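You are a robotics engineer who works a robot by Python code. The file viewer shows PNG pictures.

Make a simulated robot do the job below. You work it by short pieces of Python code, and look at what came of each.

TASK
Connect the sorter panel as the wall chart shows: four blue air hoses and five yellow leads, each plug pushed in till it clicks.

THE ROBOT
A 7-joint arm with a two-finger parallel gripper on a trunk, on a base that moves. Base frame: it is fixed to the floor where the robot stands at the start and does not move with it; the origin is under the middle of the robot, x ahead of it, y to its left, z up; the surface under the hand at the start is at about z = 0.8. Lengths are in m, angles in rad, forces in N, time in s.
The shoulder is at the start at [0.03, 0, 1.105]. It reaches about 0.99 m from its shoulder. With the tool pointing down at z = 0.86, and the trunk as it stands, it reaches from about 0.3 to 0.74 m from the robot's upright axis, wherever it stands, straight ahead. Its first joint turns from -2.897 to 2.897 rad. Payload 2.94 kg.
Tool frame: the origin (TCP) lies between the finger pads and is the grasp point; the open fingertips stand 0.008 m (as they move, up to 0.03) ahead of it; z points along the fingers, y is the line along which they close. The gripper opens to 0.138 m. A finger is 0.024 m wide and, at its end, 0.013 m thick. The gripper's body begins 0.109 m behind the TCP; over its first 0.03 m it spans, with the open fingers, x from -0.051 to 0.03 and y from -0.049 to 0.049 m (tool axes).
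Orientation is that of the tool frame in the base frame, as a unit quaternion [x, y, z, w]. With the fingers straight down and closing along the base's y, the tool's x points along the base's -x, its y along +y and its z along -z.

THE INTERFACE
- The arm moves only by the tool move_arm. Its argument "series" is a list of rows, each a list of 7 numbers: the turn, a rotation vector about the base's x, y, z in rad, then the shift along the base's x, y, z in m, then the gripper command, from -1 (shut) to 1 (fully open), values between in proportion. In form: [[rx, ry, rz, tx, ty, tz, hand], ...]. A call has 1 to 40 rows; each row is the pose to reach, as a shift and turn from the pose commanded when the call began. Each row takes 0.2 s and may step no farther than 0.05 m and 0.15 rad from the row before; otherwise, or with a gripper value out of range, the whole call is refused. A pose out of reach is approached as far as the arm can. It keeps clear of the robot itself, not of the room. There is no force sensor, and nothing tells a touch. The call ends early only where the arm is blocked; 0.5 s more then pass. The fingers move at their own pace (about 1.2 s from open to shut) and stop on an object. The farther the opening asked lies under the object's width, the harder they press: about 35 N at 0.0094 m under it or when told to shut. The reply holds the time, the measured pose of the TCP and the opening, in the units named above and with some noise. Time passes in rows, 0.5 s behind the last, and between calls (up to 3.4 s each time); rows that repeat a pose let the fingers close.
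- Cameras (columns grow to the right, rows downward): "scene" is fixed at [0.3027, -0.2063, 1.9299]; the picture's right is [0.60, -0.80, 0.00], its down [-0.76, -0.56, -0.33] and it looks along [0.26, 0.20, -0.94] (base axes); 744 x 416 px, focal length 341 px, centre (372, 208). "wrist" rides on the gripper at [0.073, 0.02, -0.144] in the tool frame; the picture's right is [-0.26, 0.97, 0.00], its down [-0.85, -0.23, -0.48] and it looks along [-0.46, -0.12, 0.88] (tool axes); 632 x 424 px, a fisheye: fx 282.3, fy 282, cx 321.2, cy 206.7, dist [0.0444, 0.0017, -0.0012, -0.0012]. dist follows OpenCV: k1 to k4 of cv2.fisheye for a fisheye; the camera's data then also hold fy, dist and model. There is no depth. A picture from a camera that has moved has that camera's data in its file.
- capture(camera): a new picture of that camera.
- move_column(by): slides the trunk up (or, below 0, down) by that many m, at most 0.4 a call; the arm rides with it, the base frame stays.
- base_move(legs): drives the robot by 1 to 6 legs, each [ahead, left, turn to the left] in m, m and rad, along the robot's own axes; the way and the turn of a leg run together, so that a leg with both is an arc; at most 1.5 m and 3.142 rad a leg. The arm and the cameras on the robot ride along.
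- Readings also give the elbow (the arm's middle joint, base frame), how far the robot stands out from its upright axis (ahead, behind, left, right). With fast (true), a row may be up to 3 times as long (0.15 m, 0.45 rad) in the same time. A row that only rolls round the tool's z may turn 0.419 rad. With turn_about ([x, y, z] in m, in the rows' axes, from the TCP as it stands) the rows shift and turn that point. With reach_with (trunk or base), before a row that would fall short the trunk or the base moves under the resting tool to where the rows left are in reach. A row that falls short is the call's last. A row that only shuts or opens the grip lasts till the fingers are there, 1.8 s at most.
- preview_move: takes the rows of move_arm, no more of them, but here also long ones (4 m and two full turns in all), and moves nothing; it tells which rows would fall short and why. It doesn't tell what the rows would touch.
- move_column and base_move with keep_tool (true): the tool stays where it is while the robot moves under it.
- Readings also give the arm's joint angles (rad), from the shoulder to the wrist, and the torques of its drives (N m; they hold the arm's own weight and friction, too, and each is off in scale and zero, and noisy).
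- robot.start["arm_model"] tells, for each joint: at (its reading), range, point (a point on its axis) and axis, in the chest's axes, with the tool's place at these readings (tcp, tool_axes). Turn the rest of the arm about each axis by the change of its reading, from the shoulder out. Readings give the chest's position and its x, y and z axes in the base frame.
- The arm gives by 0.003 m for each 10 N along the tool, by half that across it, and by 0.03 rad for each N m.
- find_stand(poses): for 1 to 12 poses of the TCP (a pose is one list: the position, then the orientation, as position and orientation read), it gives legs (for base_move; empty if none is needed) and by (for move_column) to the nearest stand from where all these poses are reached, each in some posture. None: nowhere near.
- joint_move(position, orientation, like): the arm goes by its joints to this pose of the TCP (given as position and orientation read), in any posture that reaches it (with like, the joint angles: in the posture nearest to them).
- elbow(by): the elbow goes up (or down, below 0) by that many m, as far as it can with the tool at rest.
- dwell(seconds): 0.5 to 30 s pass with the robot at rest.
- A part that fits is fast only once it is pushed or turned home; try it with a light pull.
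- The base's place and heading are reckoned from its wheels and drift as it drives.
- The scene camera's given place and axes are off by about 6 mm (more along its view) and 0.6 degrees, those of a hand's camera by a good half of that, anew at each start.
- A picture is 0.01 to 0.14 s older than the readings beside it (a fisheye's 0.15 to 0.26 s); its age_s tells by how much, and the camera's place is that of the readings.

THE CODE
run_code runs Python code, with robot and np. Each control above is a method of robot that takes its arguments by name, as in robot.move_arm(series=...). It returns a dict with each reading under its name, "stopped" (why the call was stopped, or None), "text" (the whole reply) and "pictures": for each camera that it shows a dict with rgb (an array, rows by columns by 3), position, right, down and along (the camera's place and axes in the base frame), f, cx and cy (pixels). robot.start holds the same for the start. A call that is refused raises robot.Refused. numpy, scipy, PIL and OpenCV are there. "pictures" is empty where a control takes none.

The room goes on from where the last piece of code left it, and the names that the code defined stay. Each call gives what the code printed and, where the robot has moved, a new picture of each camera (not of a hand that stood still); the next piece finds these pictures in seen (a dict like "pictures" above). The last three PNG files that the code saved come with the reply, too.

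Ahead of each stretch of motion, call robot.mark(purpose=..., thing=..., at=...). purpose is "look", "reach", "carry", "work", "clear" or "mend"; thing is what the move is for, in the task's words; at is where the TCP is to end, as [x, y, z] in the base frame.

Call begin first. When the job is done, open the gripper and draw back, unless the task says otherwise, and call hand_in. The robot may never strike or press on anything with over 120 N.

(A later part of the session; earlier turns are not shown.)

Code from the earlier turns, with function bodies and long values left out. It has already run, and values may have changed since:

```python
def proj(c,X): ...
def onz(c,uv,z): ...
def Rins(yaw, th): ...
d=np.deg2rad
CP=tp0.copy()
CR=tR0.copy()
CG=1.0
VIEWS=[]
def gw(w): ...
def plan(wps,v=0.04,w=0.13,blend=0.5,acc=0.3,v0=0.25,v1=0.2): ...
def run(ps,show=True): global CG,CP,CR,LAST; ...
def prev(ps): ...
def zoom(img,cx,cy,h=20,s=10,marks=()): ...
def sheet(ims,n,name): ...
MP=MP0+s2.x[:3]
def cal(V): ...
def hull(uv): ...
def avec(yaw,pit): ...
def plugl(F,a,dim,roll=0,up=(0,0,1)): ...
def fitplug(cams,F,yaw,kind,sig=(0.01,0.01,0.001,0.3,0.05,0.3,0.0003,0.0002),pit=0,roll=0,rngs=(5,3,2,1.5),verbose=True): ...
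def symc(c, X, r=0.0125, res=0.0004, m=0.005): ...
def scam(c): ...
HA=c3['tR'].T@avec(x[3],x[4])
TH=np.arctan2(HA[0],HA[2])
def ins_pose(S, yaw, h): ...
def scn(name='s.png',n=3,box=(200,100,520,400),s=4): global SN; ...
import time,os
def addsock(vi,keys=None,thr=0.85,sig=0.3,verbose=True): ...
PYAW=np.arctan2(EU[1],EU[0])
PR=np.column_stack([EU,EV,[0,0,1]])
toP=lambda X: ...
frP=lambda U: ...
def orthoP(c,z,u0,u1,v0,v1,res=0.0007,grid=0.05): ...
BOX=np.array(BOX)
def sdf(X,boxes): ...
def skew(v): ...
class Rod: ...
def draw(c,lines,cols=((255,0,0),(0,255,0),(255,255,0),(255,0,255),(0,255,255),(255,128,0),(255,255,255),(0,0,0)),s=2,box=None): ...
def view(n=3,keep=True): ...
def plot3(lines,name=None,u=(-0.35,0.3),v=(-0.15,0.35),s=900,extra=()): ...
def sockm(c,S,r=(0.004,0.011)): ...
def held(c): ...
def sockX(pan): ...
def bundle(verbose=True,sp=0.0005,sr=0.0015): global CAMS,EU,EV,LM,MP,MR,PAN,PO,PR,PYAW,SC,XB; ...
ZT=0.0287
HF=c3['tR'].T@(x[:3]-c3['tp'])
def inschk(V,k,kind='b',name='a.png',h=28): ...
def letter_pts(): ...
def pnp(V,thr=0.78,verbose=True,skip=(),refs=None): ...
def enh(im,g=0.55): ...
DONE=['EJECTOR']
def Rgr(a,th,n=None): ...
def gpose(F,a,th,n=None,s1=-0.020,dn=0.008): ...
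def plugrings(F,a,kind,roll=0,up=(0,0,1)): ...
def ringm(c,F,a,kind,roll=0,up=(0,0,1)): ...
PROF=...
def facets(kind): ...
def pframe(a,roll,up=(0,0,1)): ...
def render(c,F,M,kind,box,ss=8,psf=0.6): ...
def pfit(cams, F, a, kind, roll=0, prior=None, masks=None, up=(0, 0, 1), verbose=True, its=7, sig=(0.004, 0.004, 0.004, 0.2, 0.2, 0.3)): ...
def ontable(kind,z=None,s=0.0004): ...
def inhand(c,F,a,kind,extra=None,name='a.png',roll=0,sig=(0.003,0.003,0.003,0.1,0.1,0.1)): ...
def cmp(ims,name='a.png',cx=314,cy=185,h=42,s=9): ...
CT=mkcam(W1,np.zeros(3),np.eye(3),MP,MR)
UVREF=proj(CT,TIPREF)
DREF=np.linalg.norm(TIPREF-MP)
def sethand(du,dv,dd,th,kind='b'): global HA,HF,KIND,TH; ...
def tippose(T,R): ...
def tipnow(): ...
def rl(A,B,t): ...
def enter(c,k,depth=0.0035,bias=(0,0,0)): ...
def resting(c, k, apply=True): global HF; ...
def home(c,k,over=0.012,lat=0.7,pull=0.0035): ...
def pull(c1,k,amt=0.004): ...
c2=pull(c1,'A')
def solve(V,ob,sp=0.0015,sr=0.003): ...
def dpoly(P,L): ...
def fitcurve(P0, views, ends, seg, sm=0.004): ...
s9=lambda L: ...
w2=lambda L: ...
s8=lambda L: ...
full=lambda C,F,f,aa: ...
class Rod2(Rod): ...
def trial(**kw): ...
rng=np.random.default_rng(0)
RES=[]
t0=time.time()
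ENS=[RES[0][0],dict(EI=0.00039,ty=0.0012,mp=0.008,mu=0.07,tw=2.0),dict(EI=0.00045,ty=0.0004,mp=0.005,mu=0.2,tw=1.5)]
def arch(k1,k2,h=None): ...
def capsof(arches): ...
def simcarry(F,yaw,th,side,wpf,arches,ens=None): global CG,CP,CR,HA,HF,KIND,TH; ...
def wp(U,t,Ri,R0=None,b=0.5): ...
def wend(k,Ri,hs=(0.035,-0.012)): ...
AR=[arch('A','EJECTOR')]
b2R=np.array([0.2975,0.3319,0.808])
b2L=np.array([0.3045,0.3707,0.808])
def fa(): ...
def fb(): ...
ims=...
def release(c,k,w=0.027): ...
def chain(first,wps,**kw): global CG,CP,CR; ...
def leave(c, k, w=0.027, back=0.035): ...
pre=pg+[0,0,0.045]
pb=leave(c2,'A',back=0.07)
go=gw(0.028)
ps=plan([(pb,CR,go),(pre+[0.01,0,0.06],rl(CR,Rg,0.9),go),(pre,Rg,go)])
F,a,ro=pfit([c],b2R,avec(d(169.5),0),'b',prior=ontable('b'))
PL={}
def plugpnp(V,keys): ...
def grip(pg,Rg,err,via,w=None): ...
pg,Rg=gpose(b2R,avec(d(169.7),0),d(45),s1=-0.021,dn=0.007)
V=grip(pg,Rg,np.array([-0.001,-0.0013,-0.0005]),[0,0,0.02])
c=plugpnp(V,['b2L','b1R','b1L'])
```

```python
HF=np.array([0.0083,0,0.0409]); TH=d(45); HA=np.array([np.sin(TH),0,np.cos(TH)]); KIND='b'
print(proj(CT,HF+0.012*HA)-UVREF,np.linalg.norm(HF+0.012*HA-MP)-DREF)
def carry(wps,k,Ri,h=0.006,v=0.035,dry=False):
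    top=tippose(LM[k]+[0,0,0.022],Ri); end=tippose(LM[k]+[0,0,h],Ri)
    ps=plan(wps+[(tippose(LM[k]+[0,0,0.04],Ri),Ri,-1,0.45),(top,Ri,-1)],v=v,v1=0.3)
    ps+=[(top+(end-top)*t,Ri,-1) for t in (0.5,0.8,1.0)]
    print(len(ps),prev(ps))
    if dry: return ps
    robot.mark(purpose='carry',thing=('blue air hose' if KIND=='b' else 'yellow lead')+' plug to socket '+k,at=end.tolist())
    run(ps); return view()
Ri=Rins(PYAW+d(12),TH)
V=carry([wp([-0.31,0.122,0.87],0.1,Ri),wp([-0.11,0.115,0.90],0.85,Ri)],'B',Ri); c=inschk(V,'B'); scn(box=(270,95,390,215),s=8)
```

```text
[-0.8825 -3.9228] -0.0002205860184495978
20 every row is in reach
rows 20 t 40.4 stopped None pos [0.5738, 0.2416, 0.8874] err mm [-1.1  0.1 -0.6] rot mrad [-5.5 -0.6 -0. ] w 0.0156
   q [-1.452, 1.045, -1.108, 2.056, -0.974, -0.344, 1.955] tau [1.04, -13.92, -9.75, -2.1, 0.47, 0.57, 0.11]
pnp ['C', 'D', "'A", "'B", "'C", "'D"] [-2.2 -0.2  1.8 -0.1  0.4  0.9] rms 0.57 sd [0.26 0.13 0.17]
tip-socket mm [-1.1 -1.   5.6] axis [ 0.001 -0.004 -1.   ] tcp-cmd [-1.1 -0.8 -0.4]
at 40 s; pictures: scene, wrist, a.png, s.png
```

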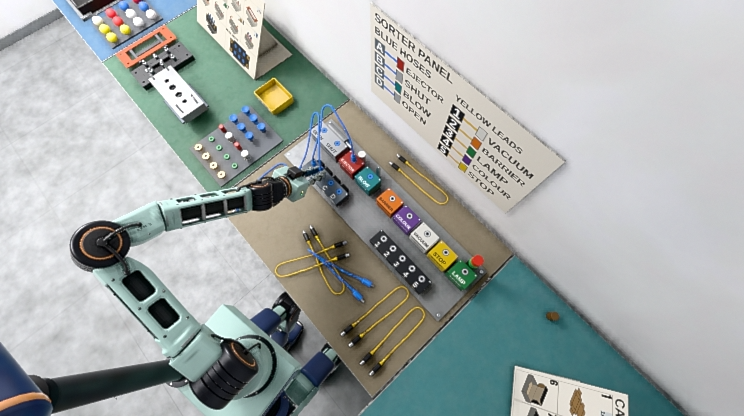

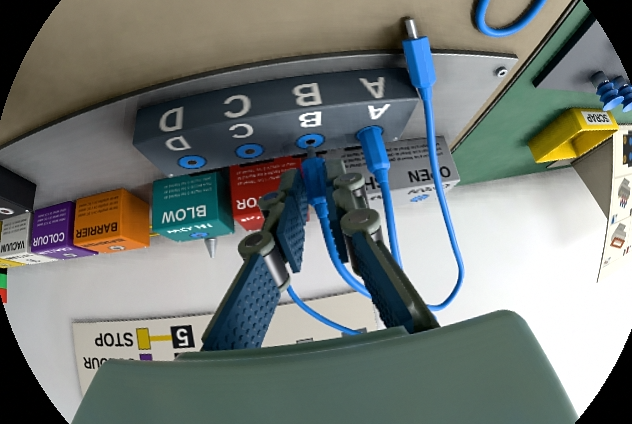

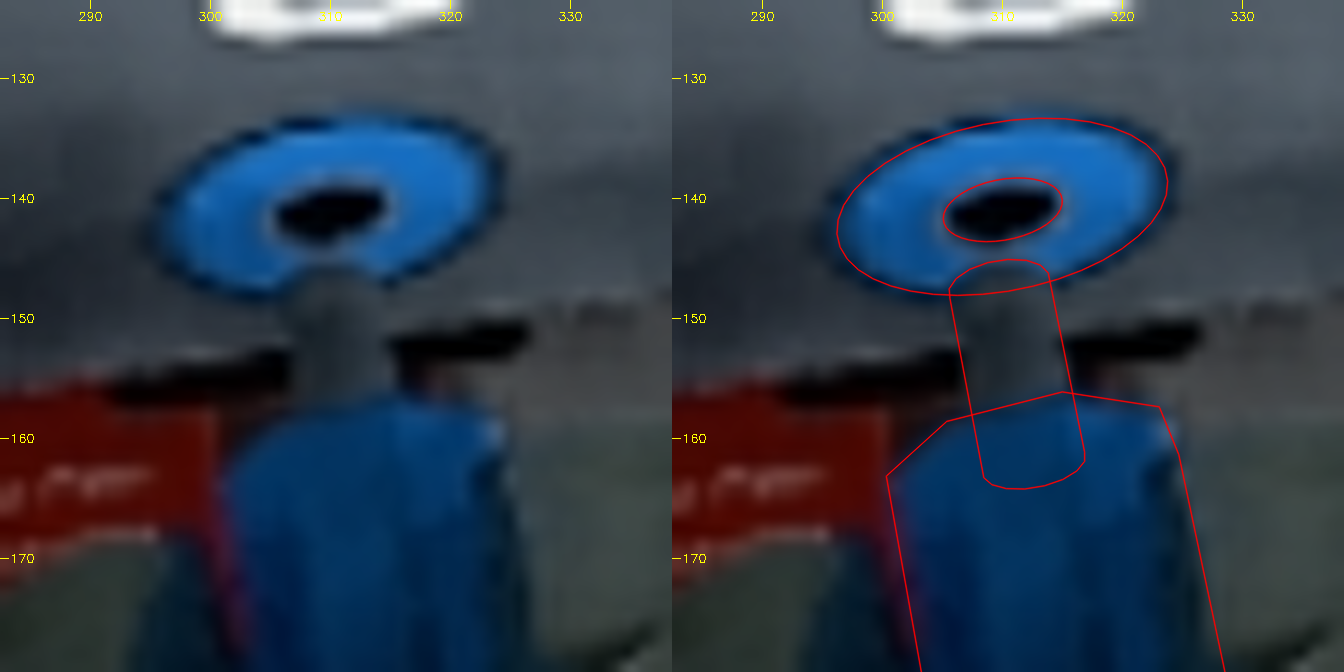

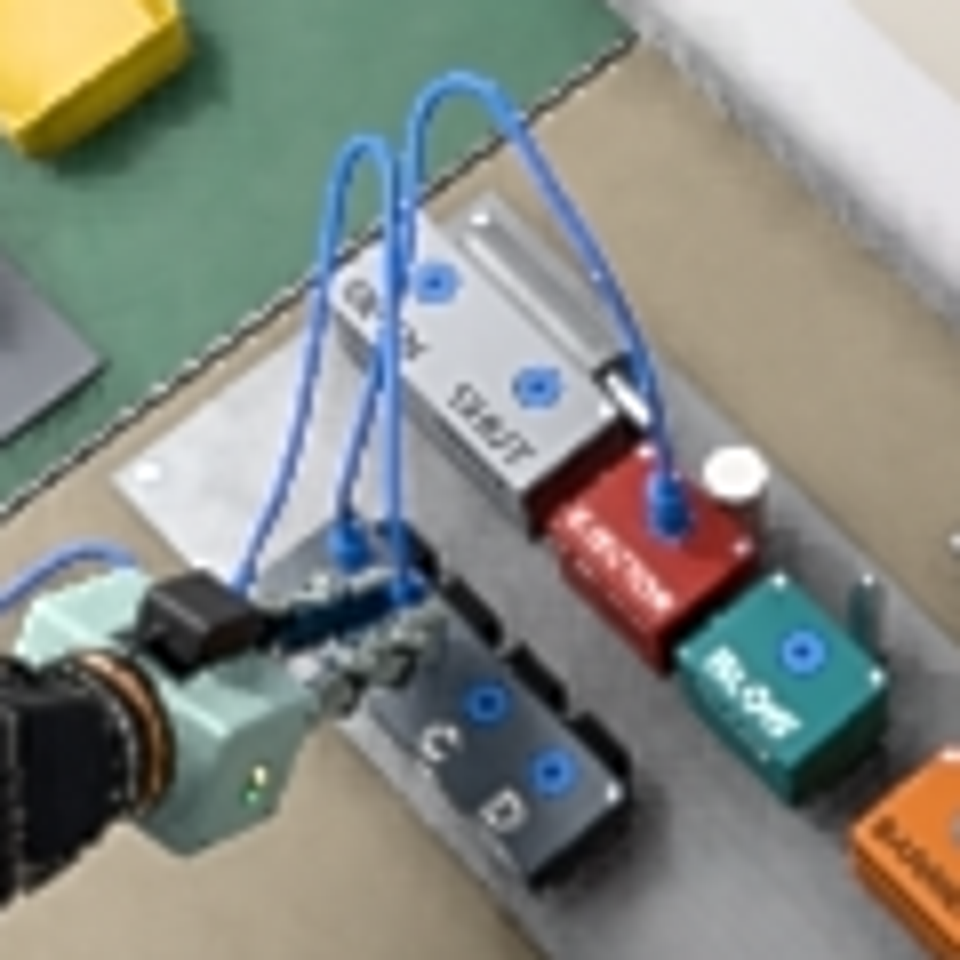

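```python
def enter(c,k,depth=0.0035,bias=(0,0,0),gain=1.0):
    F,a=held(c); off=F+PROF[KIND][0][0]*a-LM[k]-np.array(bias); print('off',(off*1e3).round(1)); pz=CP-off*[gain,gain,1]
    robot.mark(purpose='work',thing=('blue air hose' if KIND=='b' else 'yellow lead')+' plug into socket '+k,at=(pz-[0,0,0.012]).tolist())
    r=run([(pz+[0,0,z],CR,-1) for z in (max(off[2]*0.7,0.003),0.0015,-0.001,-depth)])
    return inschk(view(),k,KIND)
cB=c; c=enter(c,'B',bias=-0.0003*CR[:,2]*[1,1,0])
```

```text
off [-0.9 -1.   5.6]
rows 4 t 41.5 stopped None pos [0.5752, 0.2421, 0.8801] err mm [-0.6 -0.3  1.2] rot mrad [-5.4 -5.  -0. ] w 0.0156
   q [-1.452, 1.075, -1.107, 2.051, -0.939, -0.356, 1.944] tau [1.01, -13.43, -8.03, -1.17, 0.16, 0.54, 0.2]
pnp ['C', 'D', "'A", "'B", "'C", "'D"] [-0.6 -0.5  0.9  1.5  0.4  0.1] rms 0.65 sd [0.25 0.13 0.16]
tip-socket mm [ 0.3 -0.1 -1.3] axis [ 0.004 -0.004 -1.   ] tcp-cmd [-0.8 -0.9  1.7]
at 41 s; pictures: scene, wrist, a.png
```

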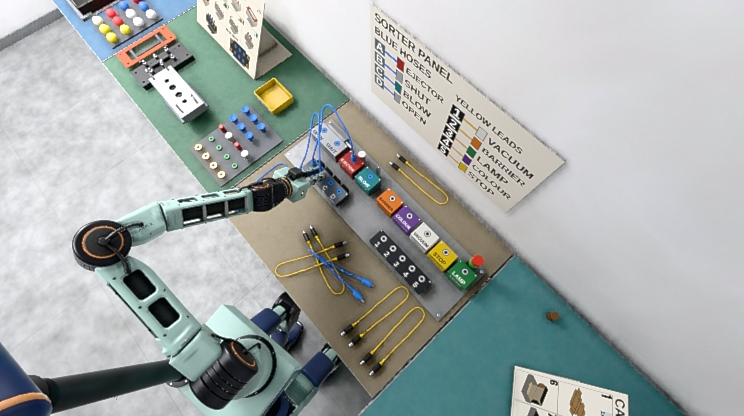

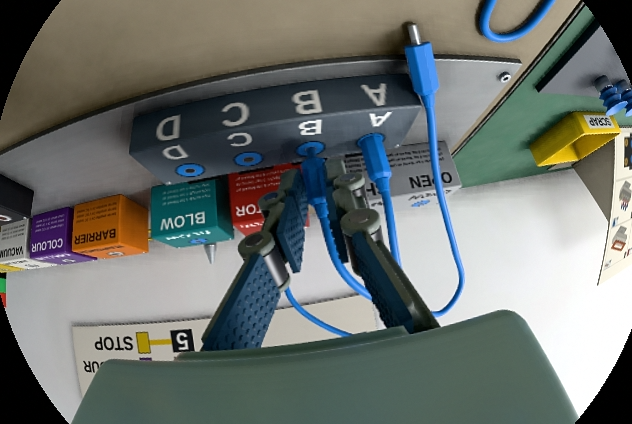

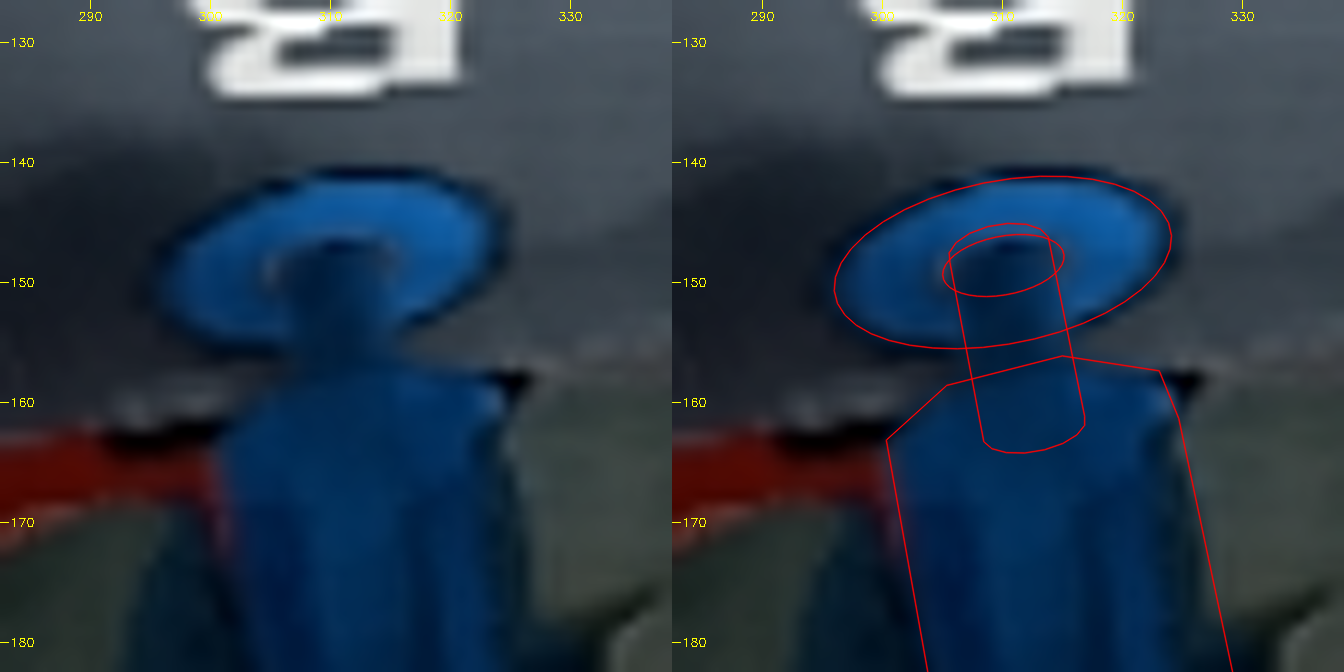

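```python
c1=home(c,'B'); c2=pull(c1,'B')
x=fitplug([c2],onz(c2,[419,46],0.812),d(190),'b',pit=d(-45),sig=(0.02,0.02,0.01,0.5,0.5,0.3,0.0001,0.0001),rngs=(8,5,3,2))
pfit([c2],x[:3],avec(x[3],x[4]),'b')
F2,a2,ro=pfit([c2],x[:3],avec(x[3],x[4]),'b',prior=ontable('b',s=0.002)); print(toP(F2),a2@PR)
sheet([zoom(c2['rgb'],*proj(c2,F2-0.015*a2),h=55,s=6,marks=ringm(c2,F2,a2,'b',ro))],1,'b.png')
```

```text
rows 6 t 42.8 stopped None pos [0.5755, 0.2415, 0.8705] err mm [-0.  -1.  12.6] rot mrad [  4.5 -22.   -2.5] w 0.0156
   q [-1.466, 1.14, -1.115, 2.054, -0.843, -0.393, 1.916] tau [1.75, -7.08, -0.17, 3.15, -1.04, -0.65, 0.18]
pressed: face-socket mm [0.1 0.  0.2] tcp-cmd [-1.4 -1.1 11.8]
rows 3 t 43.8 stopped None pos [0.5759, 0.2433, 0.8691] err mm [ 0.4  0.8 -4.5] rot mrad [0.8 1.4 0.4] w 0.0156
   q [-1.45, 1.098, -1.105, 2.049, -0.918, -0.374, 1.946] tau [-0.04, -14.83, -11.82, -1.15, 0.63, 0.93, 0.12]
pulled: face-socket mm [0.2 0.2 0.1] tcp-cmd [-0.5 -0.9 -3.6]
F [0.5493 0.3237 0.8065] yaw,pit,roll [188.6 -33.9 -26.9] lb,rb [0.03   0.0086] n [77] med 0.20
F [0.5477 0.3228 0.8067] tip [0.5385 0.3217 0.799 ] yaw -173.4 pit -39.5 roll -7.4 sd [0.13 0.08 0.12] [0.3 0.1 0.3] res 3.8
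F [0.5477 0.3228 0.8067] tip [0.5385 0.3217 0.7991] yaw -173.4 pit -39.4 roll -7.4 sd [0.13 0.08 0.12] [0.3 0.1 0.3] res 3.8
[-0.0643  0.1581  0.8067] [-0.7376 -0.2286 -0.6354]
at 44 s; pictures: scene, wrist, a.png, b.png
```

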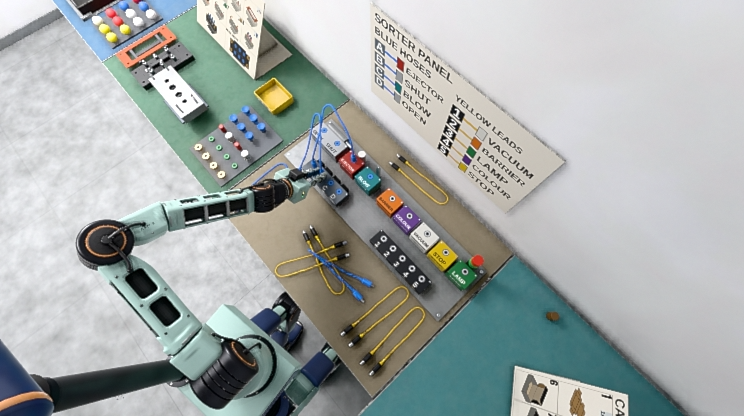

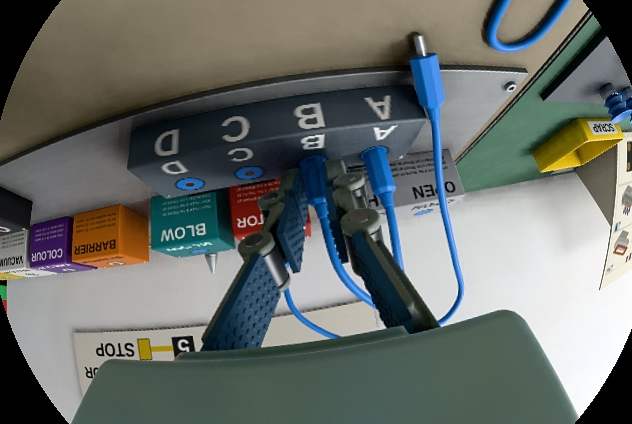

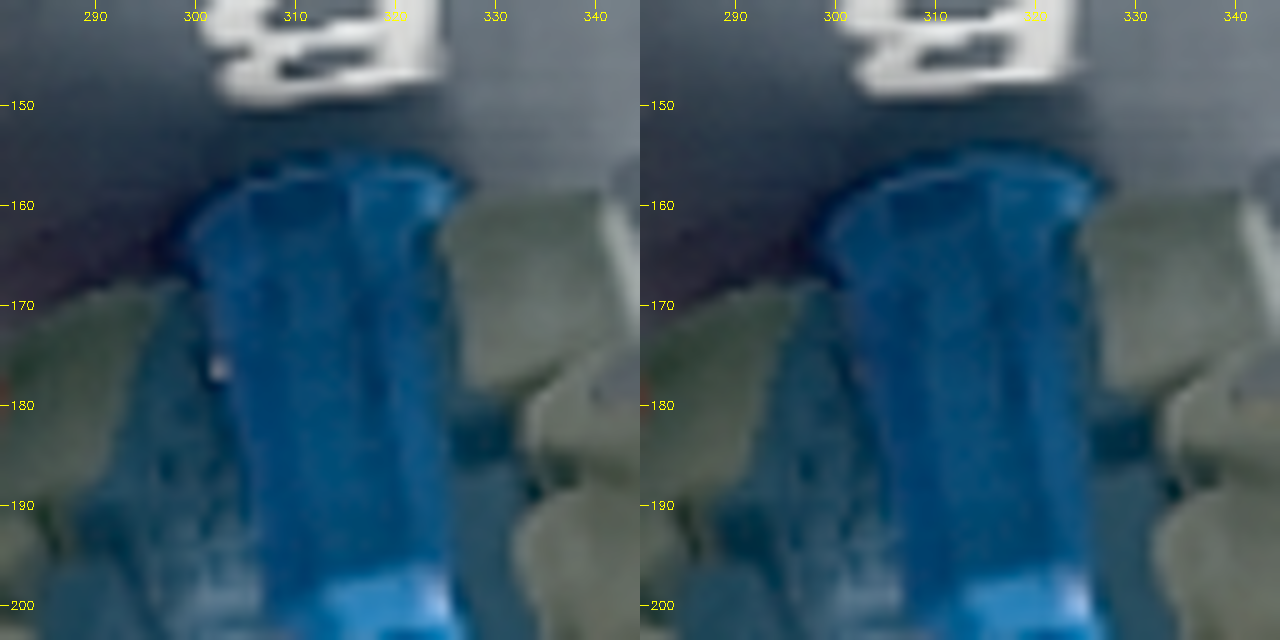

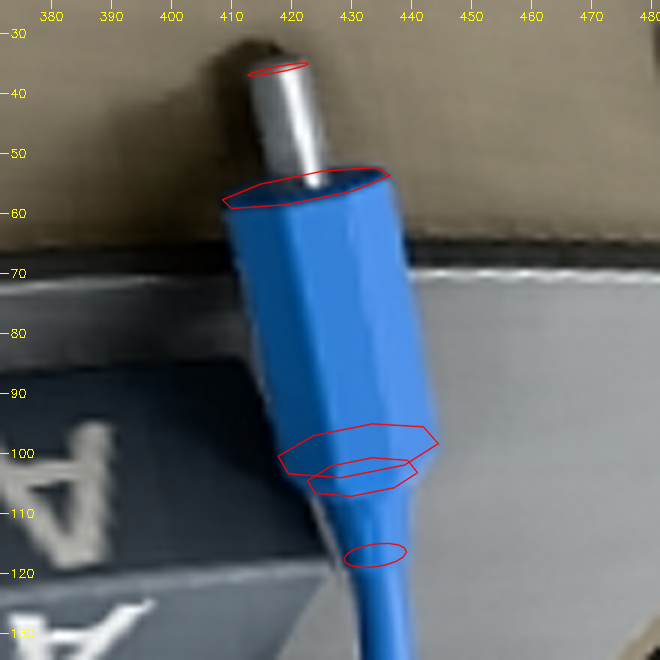

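```python
DONE.append('B')
def boxpts(x,y,z,st=0.004):
    g=[np.linspace(a,b,max(2,int(np.ceil((b-a)/st))+1)) for a,b in (x,y,z)]; P_=np.stack(np.meshgrid(*g,indexing='ij'),-1).reshape(-1,3)
    m=np.zeros(len(P_),bool)
    for i,(a,b) in enumerate((x,y,z)): m|=(abs(P_[:,i]-a)<1e-9)|(abs(P_[:,i]-b)<1e-9)
    return P_[m]
def sph(cn,r,n=120):
    i=np.arange(n)+.5; ph=np.arccos(1-2*i/n); t=np.pi*(1+5**.5)*i; return np.array(cn)+r*np.c_[np.cos(t)*np.sin(ph),np.sin(t)*np.sin(ph),np.cos(ph)]
_GP={}
def gpts(w):
    w=round(w,3)
    if w not in _GP:
        h=w/2; zt=ZT-0.05*max(0,w-0.016); f=[boxpts((-.012,.012),(h,h+.013),(zt-.027,zt)),boxpts((-.013,.013),(h,h+.0235),(zt-.046,zt-.027)),boxpts((-.012,.012),(h,h+.02),(zt-.066,zt-.046),.007),boxpts((-.013,.013),(h,h+.026),(zt-.087,zt-.066),.007),boxpts((-.013,.013),(.015,max(.036,h+.022)),(-.109,zt-.087),.008)]
        f=np.vstack(f); f=np.vstack([f,f*[1,-1,1]])
        b=np.vstack([boxpts((-.033,.033),(-.05,.05),(-.19,-.109),.01),boxpts((-.055,-.03),(-.018,.018),(-.16,-.115),.01),sph((.075,.02,-.155),.024),sph((0,0,-.21),.047),sph((0,0,-.272),.068,200)])
        _GP[w]=(f,b)
    return _GP[w]
def capd(X,C,R):
    if not len(C): return np.full(len(X),9.)
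    A=C[:,0]; e=C[:,1]-A; t=np.clip(((X[:,None]-A)*e).sum(2)/(e**2).sum(1),0,1); return (np.linalg.norm(X[:,None]-(A+t[...,None]*e),axis=2)-R).min(1)
EXTRA=[]
def clear(p,R,w,arches=None):
    f,b=gpts(w); X=p+np.vstack([f,b])@R.T; nf=len(f); db=sdf(X,BOX)[0]
    C=np.array([[LM[k],LM[k]+[0,0,0.028]] for k in DONE]+[[LM[k]+[0,0,0.03],LM[k]+[0,0,0.05]] for k in DONE]+[[frP([0.15,0.046,0.8]),frP([0.15,0.046,0.862])],[frP([0.15,-0.039,0.8]),frP([0.15,-0.039,0.875])],[frP([0.155,-0.477,0.8]),frP([0.155,-0.477,0.90])]])
    dp=capd(X,C,np.r_[[0.0087]*len(DONE),[0.004]*len(DONE),0.014,0.008,0.018])
    ar=AR if arches is None else arches; dc=capd(X,*capsof([a[1:-1] for a in ar])) if ar else np.array([9.])
    return np.round(np.array([db[:nf].min(),db[nf:].min(),dp.min(),dc.min()])*1e3,1)
F2,a2,ro=pfit([c2],F2,a2,'b',prior=ontable('b',s=0.00003),roll=ro); print(toP(F2),a2@PR)
def nroll(a,ro): return pframe(a,ro)[:,2]
for th in (40,50,55):
  for rr in (-7,10,25,38,-30,-52):
    print(th,rr,[clear(*gpose(F2,a2,d(th),nroll(a2,d(rr)),s1=s1,dn=dn),0.028).tolist() for s1,dn in ((-0.004-0.024*np.sin(d(th)),0.007),(-0.003-0.024*np.sin(d(th)),0.005))])
```

```text
F [0.5441 0.3208 0.8098] tip [0.5348 0.3197 0.8023] yaw -172.9 pit -38.5 roll -7.4 sd [0.05 0.04 0.04] [0.2 0.1 0.3] res 4.0
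[-0.0675  0.1555  0.8098] [-0.7452 -0.2381 -0.6229]
40 -7 [[-4.5, 97.5, 14.4, -1.5], [-2.6, 99.1, 16.6, -2.2]]
40 10 [[1.0, 104.2, 24.2, 6.2], [3.1, 106.1, 26.3, 6.4]]
40 25 [[4.6, 97.8, 32.4, 26.8], [5.5, 99.7, 34.5, 28.0]]
40 38 [[1.1, 89.7, 39.0, 39.1], [1.7, 91.5, 41.2, 41.2]]
40 -30 [[-10.2, 68.7, 2.0, -3.8], [-9.5, 70.0, 4.2, -2.7]]
40 -52 [[-18.2, 38.6, -6.6, -5.6], [-17.8, 39.2, -4.4, -3.8]]
50 -7 [[-3.9, 115.1, 21.4, 6.7], [-2.3, 116.1, 23.4, 8.8]]
50 10 [[1.0, 121.7, 29.7, 19.9], [3.0, 122.5, 31.7, 21.9]]
50 25 [[5.5, 120.0, 36.4, 36.9], [7.2, 122.0, 38.4, 38.9]]
50 38 [[2.4, 110.5, 40.9, 42.6], [3.2, 111.9, 43.0, 44.7]]
50 -30 [[-10.1, 82.3, 10.6, -0.6], [-8.7, 83.8, 12.7, 0.4]]
50 -52 [[-18.2, 45.7, -5.0, -2.9], [-17.6, 46.3, -5.3, -2.8]]
55 -7 [[-4.1, 115.2, 23.5, 16.8], [-2.3, 116.2, 25.5, 17.0]]
55 10 [[0.1, 123.0, 31.1, 30.3], [2.1, 124.0, 33.1, 32.4]]
55 25 [[4.6, 124.2, 36.3, 38.6], [6.6, 125.2, 38.3, 40.5]]
55 38 [[2.5, 107.8, 40.0, 44.0], [3.6, 108.4, 42.1, 46.1]]
55 -30 [[-9.9, 85.4, 13.2, -2.0], [-8.5, 86.1, 15.1, -3.1]]
55 -52 [[-17.7, 48.3, -4.7, 8.3], [-17.4, 48.7, -5.0, 8.6]]
at 44 s; pictures: none, as the robot has not moved
```

```python
s8b=lambda L:[(270+(u+.5)/8-.5,95+(v+.5)/8-.5) for u,v in L]
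def loopguess(k,F2,a2,apex):
    A=LM[k]+[0,0,0.03]; B=F2-0.03*a2; t=np.linspace(0,1,21)[:,None]
    from scipy.interpolate import CubicSpline
    return CubicSpline([0,.12,.5,.85,1],[A,A+[0,0,0.05],apex,B-0.06*a2,B])(t[:,0])
def fitloop(k,F2,a2,apex,views):
    C=fitcurve(loopguess(k,F2,a2,apex),views,{0:(LM[k]+[0,0,0.03],0.0005),1:(LM[k]+[0,0,0.051],0.003),20:(F2-0.03*a2,0.001),19:(F2-0.051*a2,0.002)},0.0212)
    return np.vstack([LM[k],C,F2,F2+0.012*a2])
LB=fitloop('B',F2,a2,frP([0.07,0.2,0.96]),[(c2,[(320,215),(328,245),(340,272),(360,295),(372,305),(442,320),(455,300),(461,270),(455,235),(443,190),(437,140)]),(SC,s8b([(400,570),(393,480),(388,350),(390,230),(385,160),(362,143),(338,180),(325,280),(305,400),(275,510),(243,585)]))])
plot3([LB],'a.png',extra=AR)
pg,Rg=gpose(F2,a2,d(45),nroll(a2,d(30)),s1=-0.0205,dn=0.007); pre=pg-0.055*Rg[:,2]
print(pg,Rg[:,2],clear(pg,Rg,0.03,AR+[LB[:-4]]),clear(pre,Rg,0.03,AR+[LB[:-4]]))
for hd in (-20,-28,-35,-45):
    Ri=Rins(PYAW+d(hd),d(45)); p=tippose(LM['SHUT']-[0,0,0.012],Ri); print(hd,clear(p,Ri,0.028),np.linalg.norm(p-0.272*Ri[:,2]-[0.03,0,1.105]).round(3))
print(np.linalg.norm(pre-0.272*Rg[:,2]-[0.03,0,1.105]))
```

```text
cost 28.1 len 0.4382271549754234
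[0.5562 0.3333 0.8447] [-0.1268 -0.372  -0.9195] [  3.5 106.   37.4  37.5] [ 40.8 147.2  44.5  42. ]
-20 [  6.7 107.7  46.1   0.2] 0.626
-28 [  6.7 100.7  43.6   2.6] 0.655
-35 [ 6.7 95.4 43.6 12.7] 0.681
-45 [ 6.7 91.2 47.2 28.2] 0.718
0.7286076058593735
at 44 s; pictures: a.png
```

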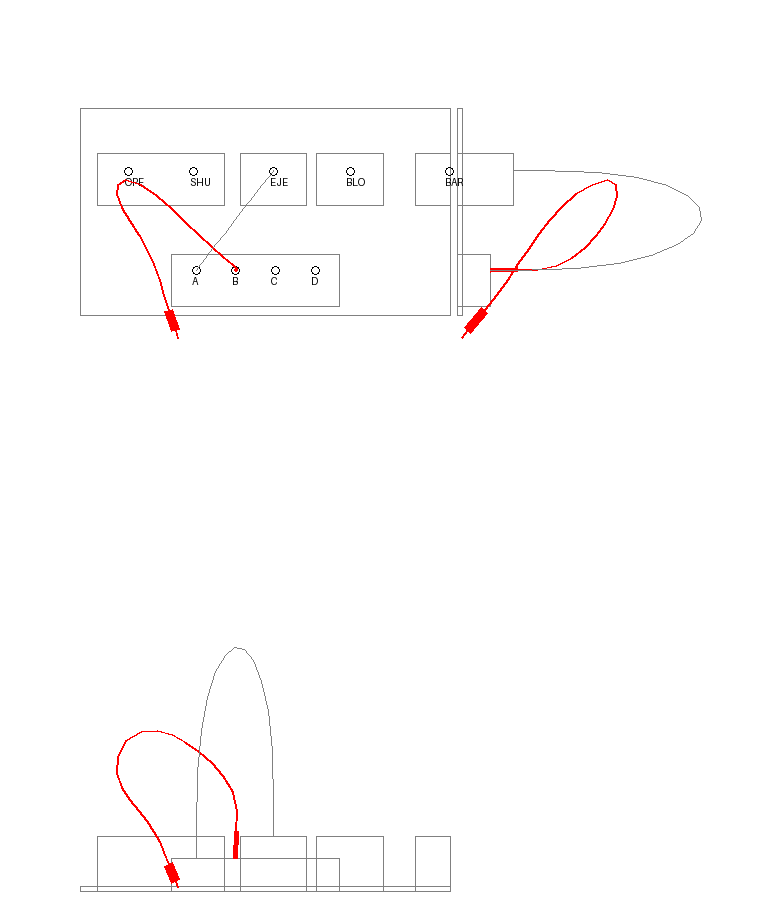

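```python
def wd(p,R): return float(np.linalg.norm(p-0.272*R[:,2]-[0.03,0,CHZ]).round(3))
CHZ=1.105
for th,rr in ((50,20),(52,22),(55,25),(48,18)):
    pg,Rg=gpose(F2,a2,d(th),nroll(a2,d(rr)),s1=-0.0035-0.024*np.sin(d(th)),dn=0.007); pre=pg-0.045*Rg[:,2]
    print(th,rr,clear(pg,Rg,0.03,AR+[LB[:-4]]),wd(pg,Rg),wd(pre,Rg))
TH2=d(52); RR=d(22)
pg,Rg=gpose(F2,a2,TH2,nroll(a2,RR),s1=-0.0035-0.024*np.sin(TH2),dn=0.007); pre=pg-0.045*Rg[:,2]; go=gw(0.03)
def pathclear(ps,w,arches=None): 
    cl=np.array([clear(p,R,w,arches) for p,R,_ in ps]); print('min clear [finger-box, body-box, plugs, cables]',cl.min(0),'at',cl.argmin(0),'of',len(ps),'max reach',max(wd(p,R) for p,R,_ in ps))
p0=CP+[0,0,(c2['tp']-CP)[2]]; pb=p0-0.08*CR[:,2]
wps=[(pb,CR,go),(pre+[-0.04,-0.005,0.02],rl(CR,Rg,0.8),go),(pre,Rg,go)]
ps=chain([(p0,CR,gw(0.027))],wps,v=0.035); pathclear(ps,0.03,AR+[LB[3:-4]]); print(prev(ps))
```

```text
50 20 [  4.2 122.1  34.4  34.5] 0.666 0.675
52 22 [  4.5 122.9  35.9  36.6] 0.664 0.673
55 25 [  4.9 123.9  36.6  38.9] 0.662 0.671
48 18 [  3.9 119.3  32.8  27.9] 0.668 0.678
min clear [finger-box, body-box, plugs, cables] [ 12.8 109.    5.4   8.3] at [0 0 0 0] of 11 max reach 0.673
every row is in reach
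at 44 s; pictures: scene, wrist
```

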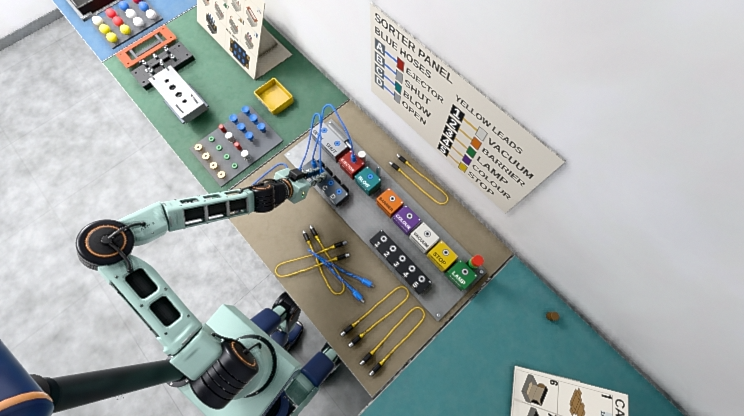

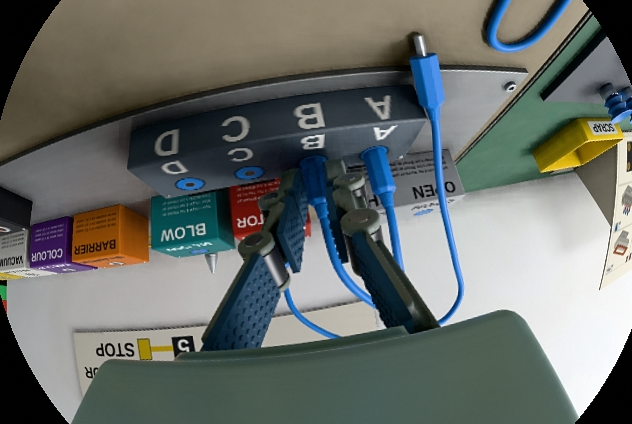

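```python
TH2=d(50); RR=d(25)
pg,Rg=gpose(F2,a2,TH2,nroll(a2,RR),s1=-0.0035-0.024*np.sin(TH2),dn=0.007); pre=pg-0.045*Rg[:,2]; print(wd(pre,Rg),clear(pg,Rg,0.03))
pb=leave(c2,'B',w=0.025,back=0.08)
robot.mark(purpose='reach',thing='other plug of the blue air hose',at=pg.tolist())
ps=plan([(pb,CR,gw(0.025)),(pre+[-0.04,-0.005,0.02],rl(CR,Rg,0.8),go),(pre,Rg,go)],v=0.035); print(prev(ps))
run(ps); V=view(); c=pnp(V,skip=DONE); cB2=c2
def refit(c,F,a,kind,others=(),ro=0,table=0.0003,name='a.png'):
    x=fitplug([c],F,np.arctan2(a[1],a[0]),kind,pit=np.arcsin(a[2]),roll=ro,sig=(0.01,0.01,0.002,0.1,0.05,0.2,0.0001,0.0001),verbose=False)
    print('shift by edges',((x[:3]-F)*1e3).round(1))
    o=pfit([c]+list(others),x[:3],avec(x[3],x[4]),kind,roll=ro,prior=ontable(kind,s=table) if table else None)
    sheet([zoom(q['rgb'],*proj(q,o[0]-0.015*o[1]),h=48 if 'dist' in q else 16,s=7 if 'dist' in q else 21,marks=ringm(q,o[0],o[1],kind,o[2])) for q in [c]+list(others)],1+len(others),name); return o
F3,a3,ro3=refit(c,F2,a2,'b',[cB2],ro,table=None)
```

```text
0.691 [  5.8 120.   36.7  37.2]
every row is in reach
rows 12 t 47.8 stopped None pos [0.5557, 0.3466, 0.8873] err mm [-0.  -0.  -0.5] rot mrad [-1.9  3.3 -3.7] w 0.0295
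   q [-0.648, 1.178, 0.115, 0.686, -0.34, 1.538, 0.92] tau [0.29, -24.05, -1.32, -5.76, -0.38, 0.54, 0.13]
pnp ['C', 'D', 'SHUT', "'C", "'D", "'SHUT"] [-2.6 -0.3  0.  -0.1  0.6  0. ] rms 0.47 sd [0.35 0.31 0.35]
shift by edges [ 1.4  0.1 -1.9]
F [0.5452 0.3211 0.8089] tip [0.536  0.3199 0.8013] yaw -172.4 pit -39.2 roll -5.5 sd [0.07 0.05 0.06] [0.2 0.1 0.3] res 4.2
at 48 s; pictures: scene, wrist, a.png
```

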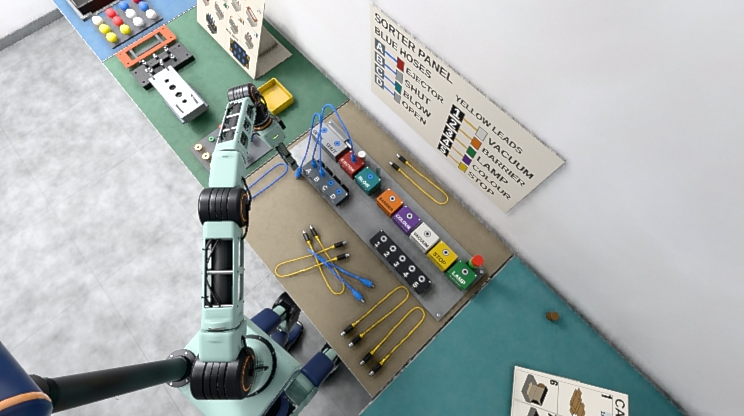

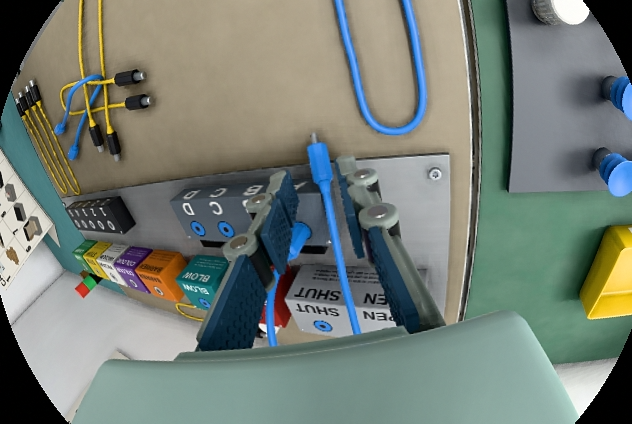

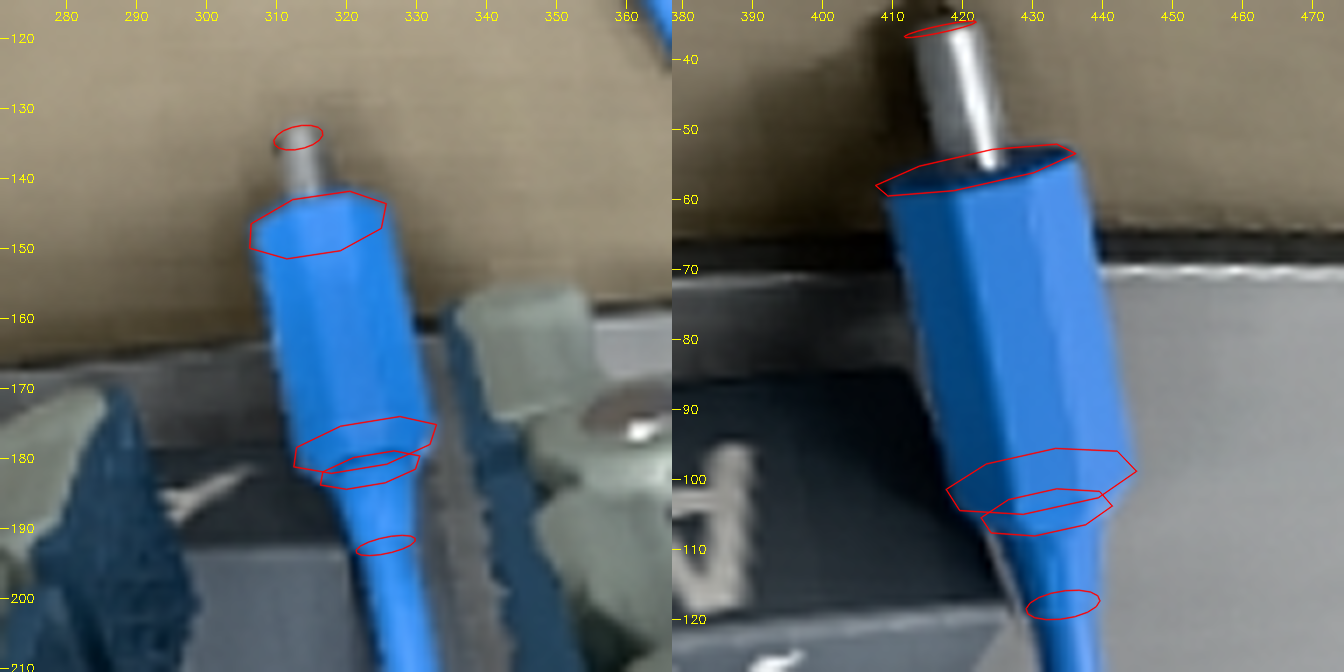

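```python
pg,Rg=gpose(F3,a3,TH2,nroll(a3,d(26)),s1=-0.0035-0.024*np.sin(TH2),dn=0.007); err=c['tp']-CP; print(err,clear(pg,Rg,0.03))
V=grip(pg,Rg,0.6*err,-0.02*Rg[:,2],w=0.028); c=pnp(V,skip=DONE)
def predhand(c,F,a):
    f=c['tR'].T@(F-c['tp']); aa=c['tR'].T@a; th=np.arctan2(aa[0],aa[2]); print('F in tool',f,'theta %.1f'%np.rad2deg(th),'ay %.3f'%aa[1]); f[1]=0
    return f,th
def showhand(V,f,th,kind,refs=(),name='a.png'):
    aa=np.array([np.sin(th),0,np.cos(th)]); t=f+PROF[kind][0][0]*aa; print('du,dv',(proj(CT,t)-UVREF).round(1),'dd %.1f'%((np.linalg.norm(t-MP)-DREF)*1e3))
    def nz(im): return (255*(im/np.percentile(im[140:230,290:340],99))**0.7).clip(0,255).astype(np.uint8)
    ims=[zoom(nz(V['rgb']),314,183,h=44,s=9)[:,160:-160],zoom(nz(V['rgb']),314,183,h=44,s=9,marks=ringm(CT,f,aa,kind,0,np.array([np.cos(th),0,-np.sin(th)])))[:,160:-160]]
    for im,f2,th2 in refs:
        ims.append(zoom(nz(im),314,183,h=44,s=9,marks=ringm(CT,f2,np.array([np.sin(th2),0,np.cos(th2)]),kind,0,np.array([np.cos(th2),0,-np.sin(th2)])))[:,160:-160])
    sheet(ims,len(ims),name)
iB=[i for i,v in enumerate(VIEWS) if abs(v['tp'][0]-0.3314)<1e-4][0]
REFB=(VIEWS[iB]['rgb'],np.array([0.0083,0,0.0409]),d(45))
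f,th=predhand(c,F3,a3); showhand(V,f,th,'b',[REFB])
```

```text
[-0.0015 -0.0004 -0.0011] [  4.9 120.3  36.5  37.2]
rows 7 t 49.7 stopped None pos [0.5561, 0.3333, 0.8453] err mm [0.2 0.6 0.2] rot mrad [ 2.9  1.5 -1.1] w 0.0161
   q [-0.637, 1.18, 0.099, 0.808, -0.351, 1.408, 0.948] tau [0.74, -23.27, -0.93, -5.82, -0.38, 0.55, 0.19]
pnp ['C', 'D', '1', 'BLOW', "'B", "'C", "'D"] [ 0.4 -1.1  1.1  0.5  0.8  0.9] rms 0.45 sd [0.34 0.64 0.53]
F in tool [0.0098 0.0001 0.0374] theta 50.0 ay -0.002
du,dv [-1.9 -5. ] dd -4.9
at 50 s; pictures: scene, wrist, a.png
```

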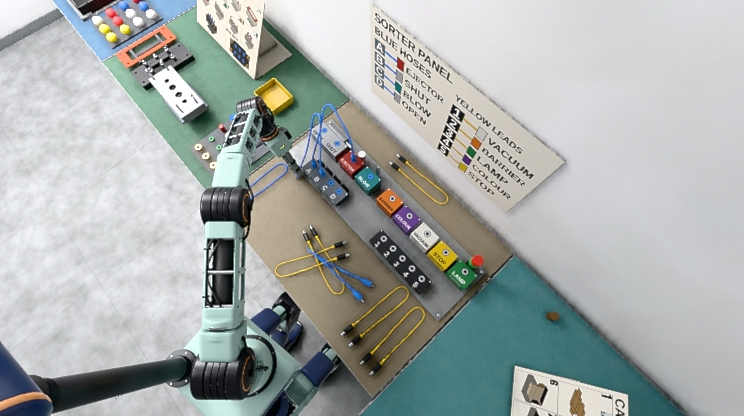

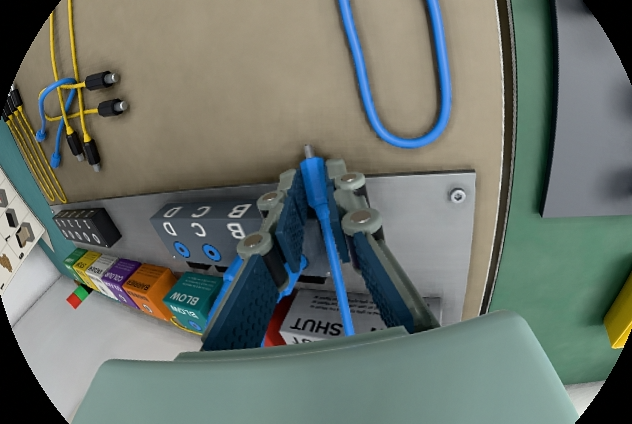

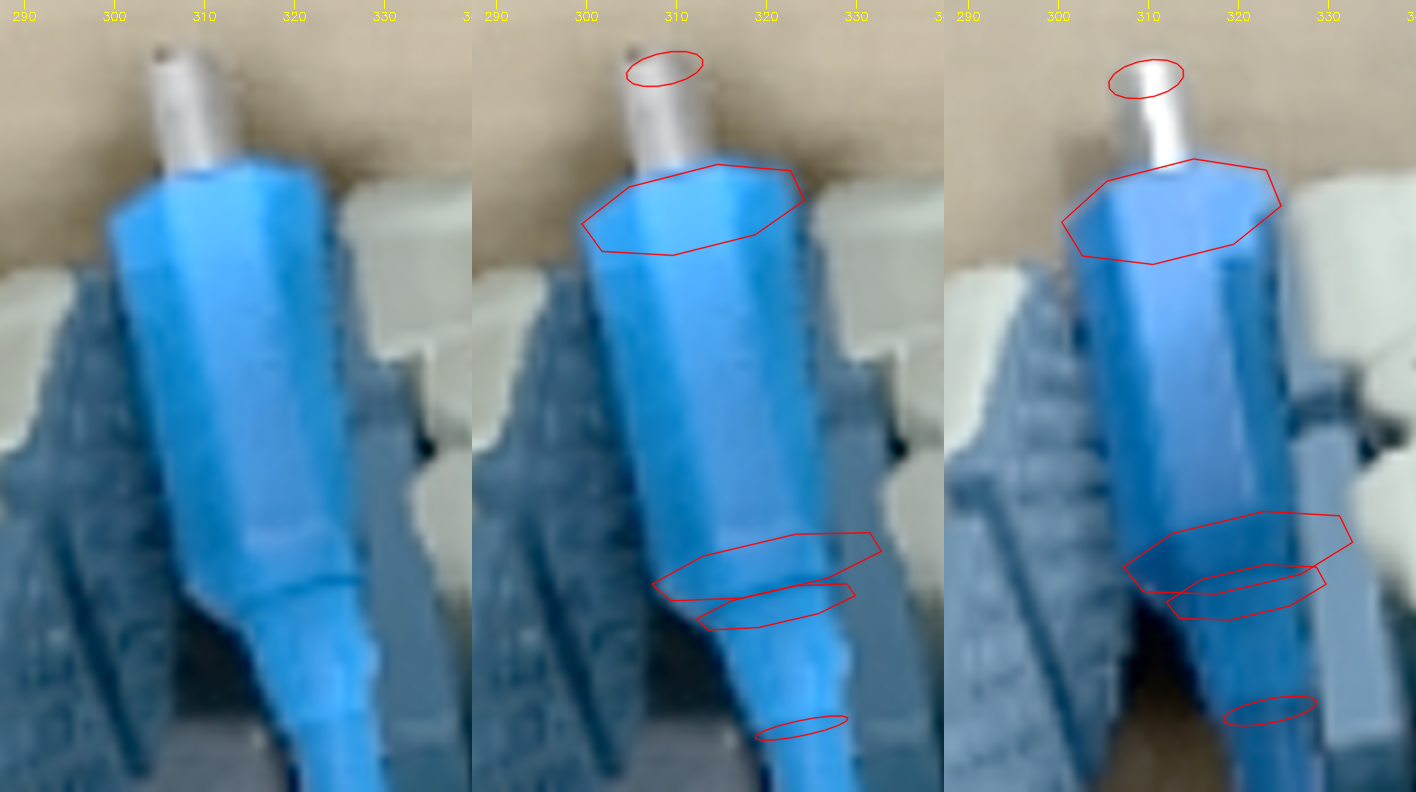

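```python
HF=np.array([0.0097,-0.0002,0.0377]); TH=d(49.5); HA=np.array([np.sin(TH),0,np.cos(TH)])
Ri=Rins(PYAW-d(36),TH); print(toP(tipnow()))
wps=[wp([-0.065,0.185,0.865],0.2,Ri),wp([0.03,0.20,0.90],0.75,Ri)]
ps=carry(wps,'SHUT',Ri,dry=True,v=0.03); pathclear(ps,0.016); print([clear(p,R,0.016).tolist() for p,R,_ in ps][::2]); print([wd(p,R) for p,R,_ in ps])
```

```text
[-0.0748  0.1532  0.8017]
16 every row is in reach
min clear [finger-box, body-box, plugs, cables] [  4.1 102.3  36.8  19. ] at [ 0 15  0 15] of 16 max reach 0.693
[[4.1, 126.2, 36.8, 37.5], [30.7, 159.5, 40.5, 40.6], [63.1, 184.9, 43.5, 36.2], [68.3, 191.0, 50.6, 37.2], [55.0, 168.0, 57.7, 32.9], [54.2, 137.9, 71.3, 29.0], [38.4, 117.4, 64.5, 22.3], [25.6, 105.3, 56.8, 19.6]]
[0.68, 0.68, 0.682, 0.684, 0.686, 0.688, 0.691, 0.693, 0.692, 0.688, 0.685, 0.684, 0.684, 0.684, 0.684, 0.684]
at 50 s; pictures: scene, wrist
```

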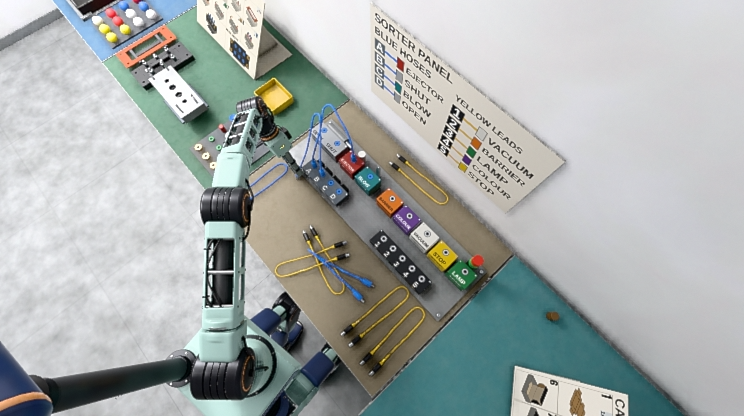

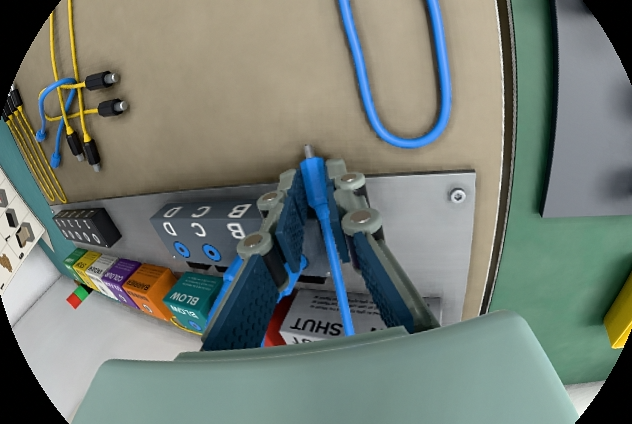

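```python
V=carry(wps,'SHUT',Ri,v=0.03); c=inschk(V,'SHUT'); scn(box=(270,85,400,215),s=7)
```

```text
16 every row is in reach
rows 16 t 53.3 stopped None pos [0.6997, 0.2828, 0.9101] err mm [ 0.2 -1.5 -0. ] rot mrad [3.9 0.2 1.1] w 0.0161
   q [-0.805, 1.232, -0.318, 0.775, -0.614, 1.173, 1.768] tau [1.46, -23.21, -4.27, -6.12, -1.17, 0.5, 0.2]
pnp ['OPEN', "'A", "'B", "'OPEN", "'SHUT"] [ 0.5 -1.1  2.2 -0.6 -0.2 -0.1] rms 0.67 sd [0.17 0.15 0.14]
tip-socket mm [-0.3 -0.6  6.1] axis [-0.     0.002 -1.   ] tcp-cmd [-0.3 -0.6  0.1]
at 53 s; pictures: scene, wrist, a.png, s.png
```

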